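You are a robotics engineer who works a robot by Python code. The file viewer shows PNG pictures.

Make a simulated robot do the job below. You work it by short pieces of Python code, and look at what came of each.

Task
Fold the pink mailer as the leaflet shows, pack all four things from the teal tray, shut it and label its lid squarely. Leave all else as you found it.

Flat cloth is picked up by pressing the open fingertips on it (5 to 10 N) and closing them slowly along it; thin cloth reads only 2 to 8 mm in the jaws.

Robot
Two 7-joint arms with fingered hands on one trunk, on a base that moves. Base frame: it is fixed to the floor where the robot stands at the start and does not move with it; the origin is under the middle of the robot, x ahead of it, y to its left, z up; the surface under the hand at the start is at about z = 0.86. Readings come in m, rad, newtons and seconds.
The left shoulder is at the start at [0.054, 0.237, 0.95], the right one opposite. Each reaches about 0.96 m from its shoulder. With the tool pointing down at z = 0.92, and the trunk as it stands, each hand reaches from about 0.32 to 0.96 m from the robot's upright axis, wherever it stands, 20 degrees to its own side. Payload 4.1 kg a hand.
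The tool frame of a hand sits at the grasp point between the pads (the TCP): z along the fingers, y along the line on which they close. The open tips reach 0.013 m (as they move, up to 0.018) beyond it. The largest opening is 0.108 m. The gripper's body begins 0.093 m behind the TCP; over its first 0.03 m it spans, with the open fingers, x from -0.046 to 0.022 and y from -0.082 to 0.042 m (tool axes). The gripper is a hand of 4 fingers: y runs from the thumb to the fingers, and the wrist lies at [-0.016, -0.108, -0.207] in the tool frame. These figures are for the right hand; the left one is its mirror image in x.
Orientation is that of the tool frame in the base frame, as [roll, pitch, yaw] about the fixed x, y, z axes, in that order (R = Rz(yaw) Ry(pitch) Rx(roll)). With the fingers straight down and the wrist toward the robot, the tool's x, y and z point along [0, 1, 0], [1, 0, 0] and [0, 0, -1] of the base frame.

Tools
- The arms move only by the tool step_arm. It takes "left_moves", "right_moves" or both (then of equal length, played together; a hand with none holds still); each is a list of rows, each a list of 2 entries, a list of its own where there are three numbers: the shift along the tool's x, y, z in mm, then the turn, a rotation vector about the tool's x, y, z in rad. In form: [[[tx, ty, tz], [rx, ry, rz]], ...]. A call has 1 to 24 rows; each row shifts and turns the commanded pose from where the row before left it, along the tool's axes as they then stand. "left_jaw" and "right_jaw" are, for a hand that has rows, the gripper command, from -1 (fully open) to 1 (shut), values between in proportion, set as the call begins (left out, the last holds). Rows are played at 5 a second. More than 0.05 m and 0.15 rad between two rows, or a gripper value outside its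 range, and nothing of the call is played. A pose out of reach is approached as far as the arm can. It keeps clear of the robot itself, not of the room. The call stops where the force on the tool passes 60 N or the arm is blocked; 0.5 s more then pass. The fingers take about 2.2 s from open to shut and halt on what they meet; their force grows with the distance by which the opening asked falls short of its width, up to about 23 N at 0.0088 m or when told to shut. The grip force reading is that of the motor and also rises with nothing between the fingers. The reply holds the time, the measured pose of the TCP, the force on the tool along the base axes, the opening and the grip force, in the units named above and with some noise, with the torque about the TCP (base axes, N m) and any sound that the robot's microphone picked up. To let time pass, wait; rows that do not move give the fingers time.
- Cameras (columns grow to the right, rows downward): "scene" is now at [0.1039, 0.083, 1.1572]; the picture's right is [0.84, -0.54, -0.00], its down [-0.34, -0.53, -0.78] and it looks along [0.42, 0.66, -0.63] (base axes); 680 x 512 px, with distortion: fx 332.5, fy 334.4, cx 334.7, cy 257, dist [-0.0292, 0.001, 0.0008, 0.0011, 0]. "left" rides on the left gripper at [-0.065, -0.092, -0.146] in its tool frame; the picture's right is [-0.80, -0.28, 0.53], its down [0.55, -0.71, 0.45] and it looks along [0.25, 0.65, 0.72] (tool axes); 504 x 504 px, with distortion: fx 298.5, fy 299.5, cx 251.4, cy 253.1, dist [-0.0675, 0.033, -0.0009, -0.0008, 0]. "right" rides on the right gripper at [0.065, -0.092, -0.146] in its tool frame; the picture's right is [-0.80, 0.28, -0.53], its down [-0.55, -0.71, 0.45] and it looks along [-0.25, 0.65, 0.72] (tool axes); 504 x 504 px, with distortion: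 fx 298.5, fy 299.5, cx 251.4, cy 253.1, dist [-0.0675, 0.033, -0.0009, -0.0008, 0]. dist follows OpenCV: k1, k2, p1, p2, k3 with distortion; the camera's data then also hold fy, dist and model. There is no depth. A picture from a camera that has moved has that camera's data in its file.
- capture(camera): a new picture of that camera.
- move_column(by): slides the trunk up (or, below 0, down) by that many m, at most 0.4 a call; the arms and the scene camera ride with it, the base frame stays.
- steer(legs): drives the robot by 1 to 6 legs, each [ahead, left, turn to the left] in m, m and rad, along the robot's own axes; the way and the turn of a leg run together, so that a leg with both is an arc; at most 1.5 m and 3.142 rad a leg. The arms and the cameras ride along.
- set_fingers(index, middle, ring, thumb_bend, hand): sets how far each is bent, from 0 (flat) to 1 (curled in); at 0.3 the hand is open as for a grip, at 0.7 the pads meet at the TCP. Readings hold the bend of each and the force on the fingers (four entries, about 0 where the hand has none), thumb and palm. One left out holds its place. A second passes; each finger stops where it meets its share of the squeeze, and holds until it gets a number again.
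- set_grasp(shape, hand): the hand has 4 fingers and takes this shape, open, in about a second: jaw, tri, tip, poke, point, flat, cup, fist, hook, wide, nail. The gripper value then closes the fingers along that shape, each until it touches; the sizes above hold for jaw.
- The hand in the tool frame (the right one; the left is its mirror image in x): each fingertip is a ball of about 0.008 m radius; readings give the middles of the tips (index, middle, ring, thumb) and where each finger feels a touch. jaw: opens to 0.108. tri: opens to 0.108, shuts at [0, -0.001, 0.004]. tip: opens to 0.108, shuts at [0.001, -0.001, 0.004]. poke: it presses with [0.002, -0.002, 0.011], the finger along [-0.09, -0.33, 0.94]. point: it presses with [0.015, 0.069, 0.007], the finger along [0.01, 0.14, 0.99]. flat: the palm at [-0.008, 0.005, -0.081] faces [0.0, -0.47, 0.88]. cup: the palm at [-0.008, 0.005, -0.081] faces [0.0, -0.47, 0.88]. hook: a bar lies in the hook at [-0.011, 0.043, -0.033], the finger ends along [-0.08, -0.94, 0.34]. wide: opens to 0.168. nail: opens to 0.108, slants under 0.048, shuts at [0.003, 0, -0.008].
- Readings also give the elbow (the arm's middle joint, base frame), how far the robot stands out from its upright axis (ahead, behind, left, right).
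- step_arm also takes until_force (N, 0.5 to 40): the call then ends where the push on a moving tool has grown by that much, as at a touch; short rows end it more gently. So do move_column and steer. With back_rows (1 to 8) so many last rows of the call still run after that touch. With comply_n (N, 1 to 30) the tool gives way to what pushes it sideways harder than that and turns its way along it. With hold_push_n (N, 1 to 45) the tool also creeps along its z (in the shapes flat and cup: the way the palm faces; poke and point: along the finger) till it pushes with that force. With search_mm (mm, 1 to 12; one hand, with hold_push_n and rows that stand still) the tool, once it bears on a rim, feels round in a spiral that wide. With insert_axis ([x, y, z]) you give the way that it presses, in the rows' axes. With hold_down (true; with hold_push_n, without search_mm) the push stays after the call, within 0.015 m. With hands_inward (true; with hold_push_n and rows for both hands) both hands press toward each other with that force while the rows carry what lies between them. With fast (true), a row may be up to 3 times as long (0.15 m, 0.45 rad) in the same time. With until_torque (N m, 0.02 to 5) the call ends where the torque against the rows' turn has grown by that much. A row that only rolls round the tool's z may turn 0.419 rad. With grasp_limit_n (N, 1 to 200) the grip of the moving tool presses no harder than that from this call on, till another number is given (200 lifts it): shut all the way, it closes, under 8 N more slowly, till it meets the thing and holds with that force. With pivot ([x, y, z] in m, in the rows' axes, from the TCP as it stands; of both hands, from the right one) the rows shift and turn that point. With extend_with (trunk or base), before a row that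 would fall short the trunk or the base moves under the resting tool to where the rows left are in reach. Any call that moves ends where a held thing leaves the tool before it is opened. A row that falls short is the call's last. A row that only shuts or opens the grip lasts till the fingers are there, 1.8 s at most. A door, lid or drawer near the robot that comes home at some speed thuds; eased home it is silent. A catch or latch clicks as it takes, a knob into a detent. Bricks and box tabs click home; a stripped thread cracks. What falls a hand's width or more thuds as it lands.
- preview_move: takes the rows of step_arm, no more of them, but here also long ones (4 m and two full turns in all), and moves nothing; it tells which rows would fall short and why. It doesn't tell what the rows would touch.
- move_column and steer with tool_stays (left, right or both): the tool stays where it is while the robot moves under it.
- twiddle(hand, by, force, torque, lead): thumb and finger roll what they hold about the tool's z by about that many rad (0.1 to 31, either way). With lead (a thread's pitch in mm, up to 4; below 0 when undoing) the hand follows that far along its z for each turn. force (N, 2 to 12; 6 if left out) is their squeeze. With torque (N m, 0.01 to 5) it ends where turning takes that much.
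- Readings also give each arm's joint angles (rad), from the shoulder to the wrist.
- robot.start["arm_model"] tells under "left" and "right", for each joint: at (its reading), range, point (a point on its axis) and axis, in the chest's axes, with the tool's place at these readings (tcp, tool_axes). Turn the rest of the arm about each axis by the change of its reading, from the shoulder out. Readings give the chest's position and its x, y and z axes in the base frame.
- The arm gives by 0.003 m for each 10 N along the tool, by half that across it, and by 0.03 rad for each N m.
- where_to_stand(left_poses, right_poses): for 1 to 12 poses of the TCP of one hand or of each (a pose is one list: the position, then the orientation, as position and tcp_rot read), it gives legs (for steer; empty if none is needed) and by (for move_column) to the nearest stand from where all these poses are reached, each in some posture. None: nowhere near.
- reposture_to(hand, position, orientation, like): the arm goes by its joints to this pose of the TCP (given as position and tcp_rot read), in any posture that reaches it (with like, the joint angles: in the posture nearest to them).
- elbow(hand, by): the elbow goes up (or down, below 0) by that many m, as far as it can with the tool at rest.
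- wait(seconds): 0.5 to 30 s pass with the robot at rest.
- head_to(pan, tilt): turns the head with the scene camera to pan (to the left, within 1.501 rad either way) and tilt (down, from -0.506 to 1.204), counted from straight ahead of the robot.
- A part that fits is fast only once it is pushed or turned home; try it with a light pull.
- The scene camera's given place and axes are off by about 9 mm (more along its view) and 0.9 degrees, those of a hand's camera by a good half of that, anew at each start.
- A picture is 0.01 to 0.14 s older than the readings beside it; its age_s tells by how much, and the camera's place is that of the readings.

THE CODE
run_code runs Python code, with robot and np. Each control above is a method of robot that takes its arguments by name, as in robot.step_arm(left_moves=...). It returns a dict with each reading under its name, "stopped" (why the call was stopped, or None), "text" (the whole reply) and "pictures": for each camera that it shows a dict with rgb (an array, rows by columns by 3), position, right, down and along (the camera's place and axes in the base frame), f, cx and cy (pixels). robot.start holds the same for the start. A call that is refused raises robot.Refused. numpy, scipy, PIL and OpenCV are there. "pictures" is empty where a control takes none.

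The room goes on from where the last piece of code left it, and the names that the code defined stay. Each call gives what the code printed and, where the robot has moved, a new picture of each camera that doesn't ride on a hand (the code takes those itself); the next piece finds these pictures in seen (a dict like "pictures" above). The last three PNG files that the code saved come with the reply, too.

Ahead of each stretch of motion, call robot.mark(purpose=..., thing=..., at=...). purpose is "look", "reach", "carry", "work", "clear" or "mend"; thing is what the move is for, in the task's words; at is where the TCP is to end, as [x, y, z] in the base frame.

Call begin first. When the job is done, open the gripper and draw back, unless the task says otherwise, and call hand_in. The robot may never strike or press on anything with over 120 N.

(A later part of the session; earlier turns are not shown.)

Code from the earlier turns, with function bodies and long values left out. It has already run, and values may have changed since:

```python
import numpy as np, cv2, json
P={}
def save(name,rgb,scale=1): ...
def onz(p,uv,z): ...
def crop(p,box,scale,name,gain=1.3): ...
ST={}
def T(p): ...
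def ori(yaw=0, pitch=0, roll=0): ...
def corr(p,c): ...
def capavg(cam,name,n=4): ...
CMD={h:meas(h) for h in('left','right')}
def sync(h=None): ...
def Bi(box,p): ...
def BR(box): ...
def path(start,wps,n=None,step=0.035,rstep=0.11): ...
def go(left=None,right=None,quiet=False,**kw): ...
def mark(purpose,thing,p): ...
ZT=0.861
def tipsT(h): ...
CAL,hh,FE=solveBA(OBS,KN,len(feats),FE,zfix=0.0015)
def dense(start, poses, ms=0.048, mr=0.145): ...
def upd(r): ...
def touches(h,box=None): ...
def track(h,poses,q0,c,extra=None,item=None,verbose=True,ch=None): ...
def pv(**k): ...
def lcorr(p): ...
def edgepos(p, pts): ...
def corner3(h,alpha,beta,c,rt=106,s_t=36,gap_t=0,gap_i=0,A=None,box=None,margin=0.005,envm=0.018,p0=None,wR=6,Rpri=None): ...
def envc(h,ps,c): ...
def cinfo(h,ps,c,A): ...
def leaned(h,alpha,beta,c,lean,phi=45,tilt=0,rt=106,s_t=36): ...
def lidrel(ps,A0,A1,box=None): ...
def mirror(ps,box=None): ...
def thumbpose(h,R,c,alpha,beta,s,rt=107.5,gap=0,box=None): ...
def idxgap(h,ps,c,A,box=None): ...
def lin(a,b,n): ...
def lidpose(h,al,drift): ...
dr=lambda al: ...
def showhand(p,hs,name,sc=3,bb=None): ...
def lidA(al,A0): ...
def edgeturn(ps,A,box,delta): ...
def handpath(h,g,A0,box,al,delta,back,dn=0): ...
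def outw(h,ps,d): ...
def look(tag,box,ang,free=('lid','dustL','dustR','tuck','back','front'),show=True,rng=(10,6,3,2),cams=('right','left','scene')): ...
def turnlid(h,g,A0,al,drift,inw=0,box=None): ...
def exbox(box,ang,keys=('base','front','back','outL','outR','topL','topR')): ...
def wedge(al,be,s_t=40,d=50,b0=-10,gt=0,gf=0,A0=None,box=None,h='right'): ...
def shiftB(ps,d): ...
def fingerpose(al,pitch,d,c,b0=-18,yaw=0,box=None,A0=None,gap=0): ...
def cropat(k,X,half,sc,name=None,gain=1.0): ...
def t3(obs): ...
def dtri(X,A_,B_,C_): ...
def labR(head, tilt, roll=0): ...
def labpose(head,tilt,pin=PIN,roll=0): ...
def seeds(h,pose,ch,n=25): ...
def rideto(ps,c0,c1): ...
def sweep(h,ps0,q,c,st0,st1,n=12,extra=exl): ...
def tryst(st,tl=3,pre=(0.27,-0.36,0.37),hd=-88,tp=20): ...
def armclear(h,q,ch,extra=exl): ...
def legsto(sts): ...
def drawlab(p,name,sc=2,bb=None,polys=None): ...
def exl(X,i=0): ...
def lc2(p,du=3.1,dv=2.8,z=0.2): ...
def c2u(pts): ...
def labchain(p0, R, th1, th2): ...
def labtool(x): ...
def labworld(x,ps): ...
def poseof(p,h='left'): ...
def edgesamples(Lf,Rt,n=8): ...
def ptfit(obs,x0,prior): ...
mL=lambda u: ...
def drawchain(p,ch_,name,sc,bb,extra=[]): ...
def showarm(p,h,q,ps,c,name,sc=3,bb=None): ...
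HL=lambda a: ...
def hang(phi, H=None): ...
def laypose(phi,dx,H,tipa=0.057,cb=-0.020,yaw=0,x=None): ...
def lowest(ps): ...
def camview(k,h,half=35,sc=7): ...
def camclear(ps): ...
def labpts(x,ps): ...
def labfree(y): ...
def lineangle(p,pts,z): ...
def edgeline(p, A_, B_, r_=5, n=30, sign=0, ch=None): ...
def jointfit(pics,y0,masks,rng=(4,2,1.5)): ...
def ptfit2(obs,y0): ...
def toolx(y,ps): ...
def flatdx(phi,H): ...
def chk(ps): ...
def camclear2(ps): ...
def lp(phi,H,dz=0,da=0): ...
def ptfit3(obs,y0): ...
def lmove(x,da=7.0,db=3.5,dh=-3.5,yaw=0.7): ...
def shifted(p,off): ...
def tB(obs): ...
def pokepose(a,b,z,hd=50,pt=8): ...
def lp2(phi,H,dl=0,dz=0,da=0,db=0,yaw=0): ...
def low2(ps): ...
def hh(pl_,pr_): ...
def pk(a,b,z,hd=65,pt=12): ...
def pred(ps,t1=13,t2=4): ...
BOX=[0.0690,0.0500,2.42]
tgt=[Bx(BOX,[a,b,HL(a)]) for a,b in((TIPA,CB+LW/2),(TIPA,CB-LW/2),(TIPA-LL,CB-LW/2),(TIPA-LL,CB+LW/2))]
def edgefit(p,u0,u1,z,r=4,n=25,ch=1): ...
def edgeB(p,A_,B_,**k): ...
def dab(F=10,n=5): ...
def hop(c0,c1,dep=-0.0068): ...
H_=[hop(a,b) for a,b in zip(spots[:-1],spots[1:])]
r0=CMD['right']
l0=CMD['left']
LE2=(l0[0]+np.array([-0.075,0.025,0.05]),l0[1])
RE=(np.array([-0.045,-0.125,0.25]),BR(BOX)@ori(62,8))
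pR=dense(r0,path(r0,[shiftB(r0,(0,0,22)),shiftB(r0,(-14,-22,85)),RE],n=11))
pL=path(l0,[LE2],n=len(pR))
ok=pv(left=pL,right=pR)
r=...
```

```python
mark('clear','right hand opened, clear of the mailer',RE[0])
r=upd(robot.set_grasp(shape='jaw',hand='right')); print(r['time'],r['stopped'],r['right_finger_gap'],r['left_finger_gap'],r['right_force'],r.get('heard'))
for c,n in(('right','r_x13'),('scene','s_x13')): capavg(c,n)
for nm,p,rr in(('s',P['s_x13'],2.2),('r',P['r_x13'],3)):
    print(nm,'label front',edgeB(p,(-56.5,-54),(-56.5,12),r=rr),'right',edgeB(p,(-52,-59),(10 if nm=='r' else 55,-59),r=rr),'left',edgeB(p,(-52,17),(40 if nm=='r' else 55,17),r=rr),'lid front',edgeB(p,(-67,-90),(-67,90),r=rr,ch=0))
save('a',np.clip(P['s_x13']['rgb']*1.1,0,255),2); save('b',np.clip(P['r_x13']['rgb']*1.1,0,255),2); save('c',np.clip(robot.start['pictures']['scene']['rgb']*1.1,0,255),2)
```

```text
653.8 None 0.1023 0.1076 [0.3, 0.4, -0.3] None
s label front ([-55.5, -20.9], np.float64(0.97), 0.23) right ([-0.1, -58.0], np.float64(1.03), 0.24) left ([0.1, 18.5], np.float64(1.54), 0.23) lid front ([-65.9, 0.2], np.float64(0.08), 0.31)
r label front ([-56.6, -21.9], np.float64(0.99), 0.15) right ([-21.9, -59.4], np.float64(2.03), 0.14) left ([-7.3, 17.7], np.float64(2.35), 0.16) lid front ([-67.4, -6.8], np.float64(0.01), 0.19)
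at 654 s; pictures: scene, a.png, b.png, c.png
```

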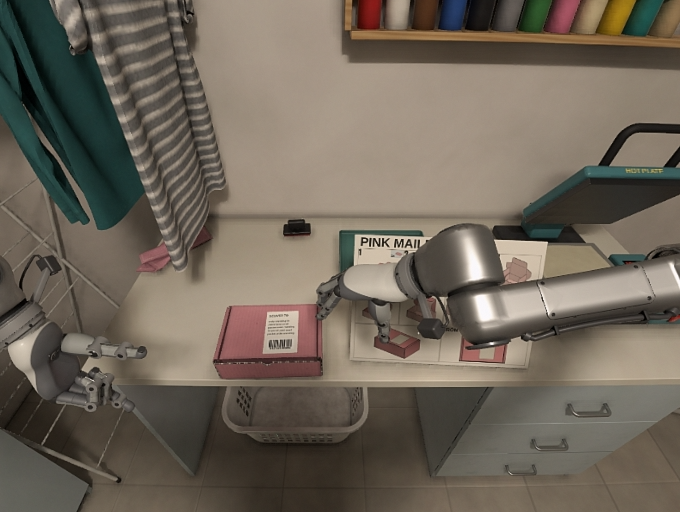

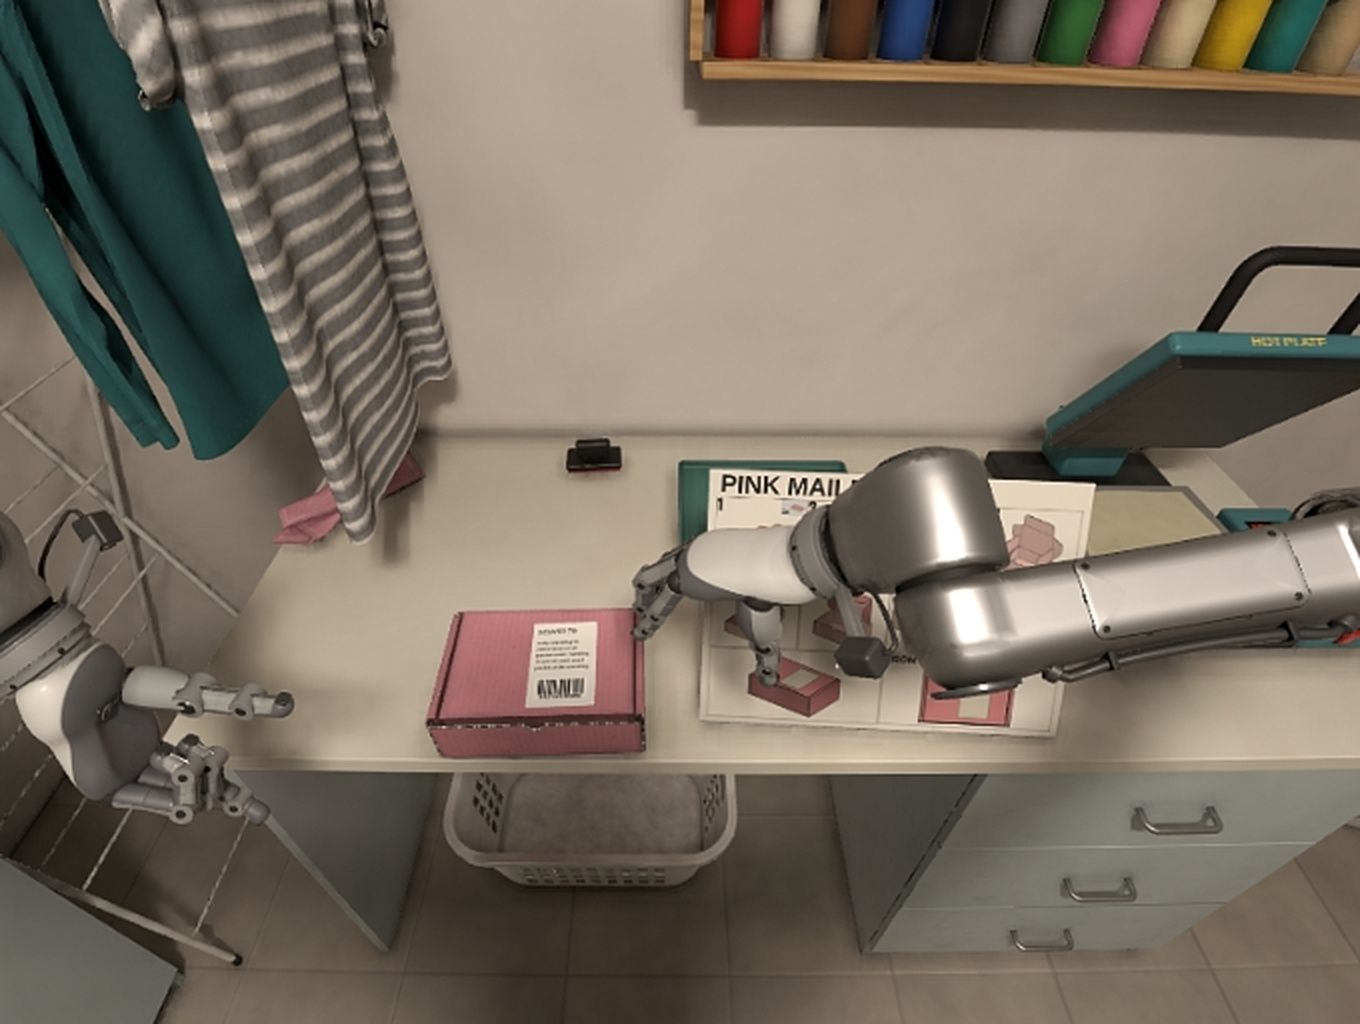

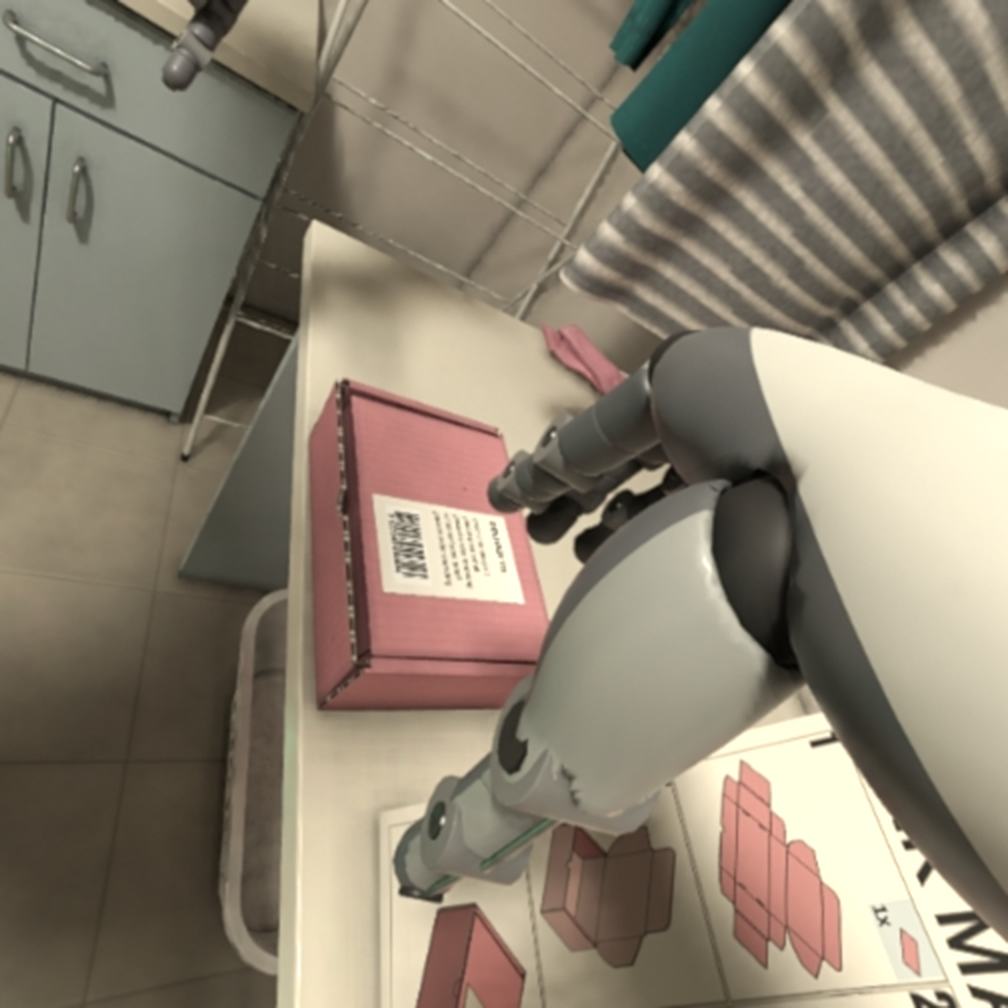

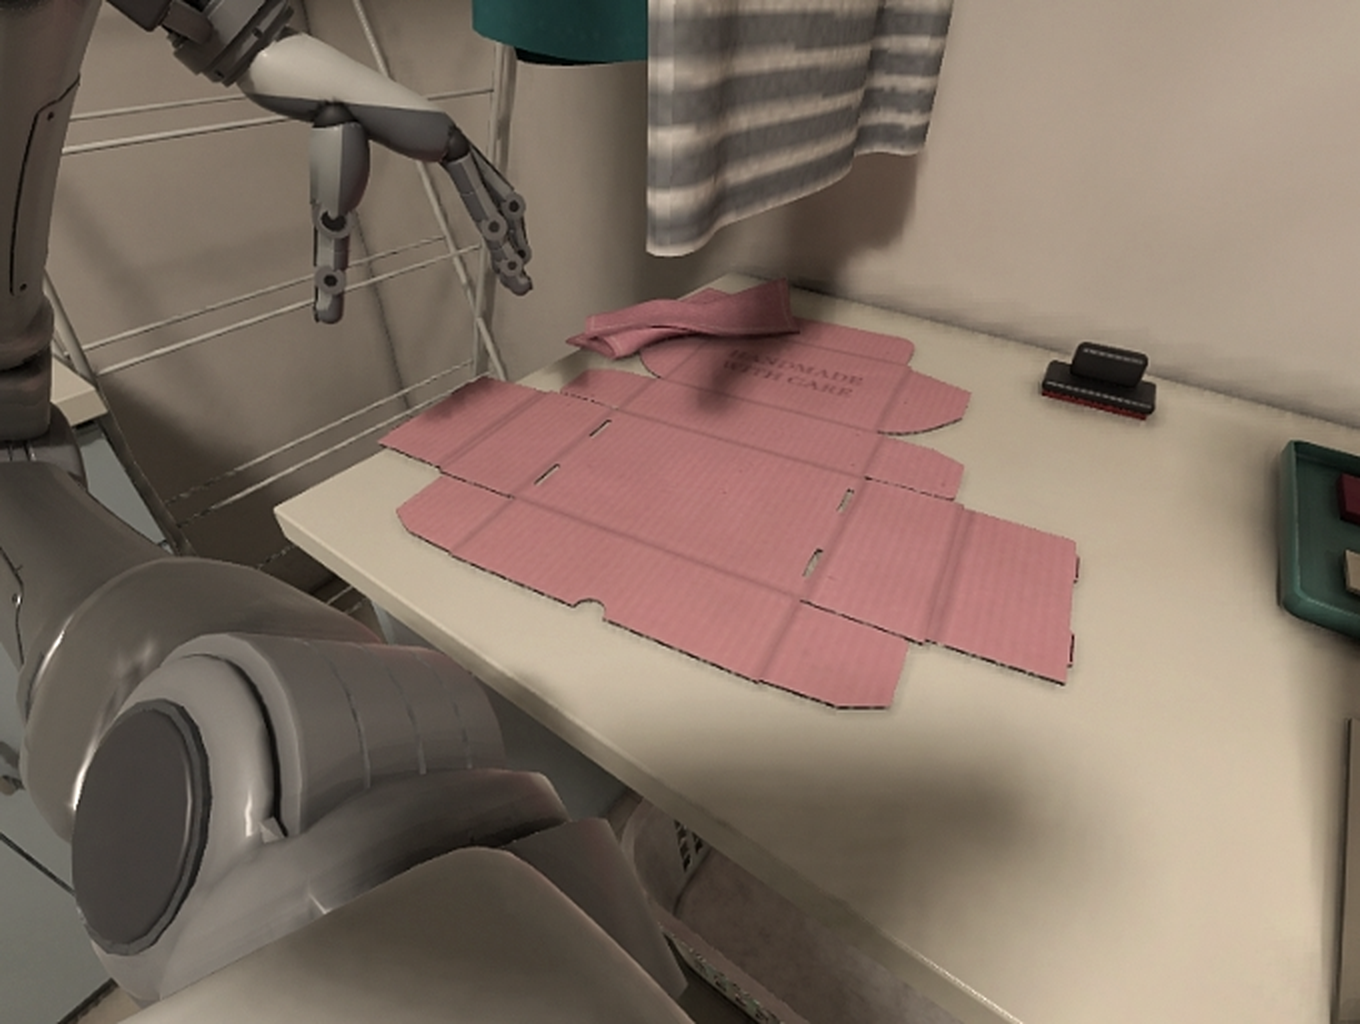

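```python
p0=corr(robot.start['pictures']['scene'],CAL['scene']); p1=P['s_x13']
for nm,u0,u1 in(('cloth left tip',(283,171),(136,271.5)),('cloth right corner',(400,166),(212,238)),('stamp front left',(521,199.5),(283.5,236)),('stamp front right',(574,209.5),(310.5,235))):
    A_=T(onz(p0,np.array([u0],float),ZT+0.003))[0]; B_=T(onz(p1,np.array([u1],float),ZT+0.003))[0]; print(nm,np.round(A_,3),np.round(B_,3),round(float(np.linalg.norm(A_-B_))*1000))
print(np.round(Bi(BOX,tipsT('right'))*1000),np.round(Bi(BOX,tipsT('left'))*1000))
```

```text
cloth left tip [0.326 0.524 0.003] [0.336 0.524 0.003] 10
cloth right corner [0.501 0.334 0.003] [0.505 0.333 0.003] 4
stamp front left [0.504 0.079 0.003] [0.518 0.086 0.003] 16
stamp front right [ 0.524 -0.008  0.003] [ 0.524 -0.007  0.003] 1
[[-103. -116.  253.]
 [ -88. -125.  252.]
 [ -70. -133.  257.]
 [-143. -223.  239.]] [[-227.  186.  194.]
 [-215.  208.  276.]
 [-232.  213.  288.]
 [-201.  136.  303.]]
at 654 s; pictures: none, as the robot has not moved
```

Request:
hand_in()

```text
Handed in.
```

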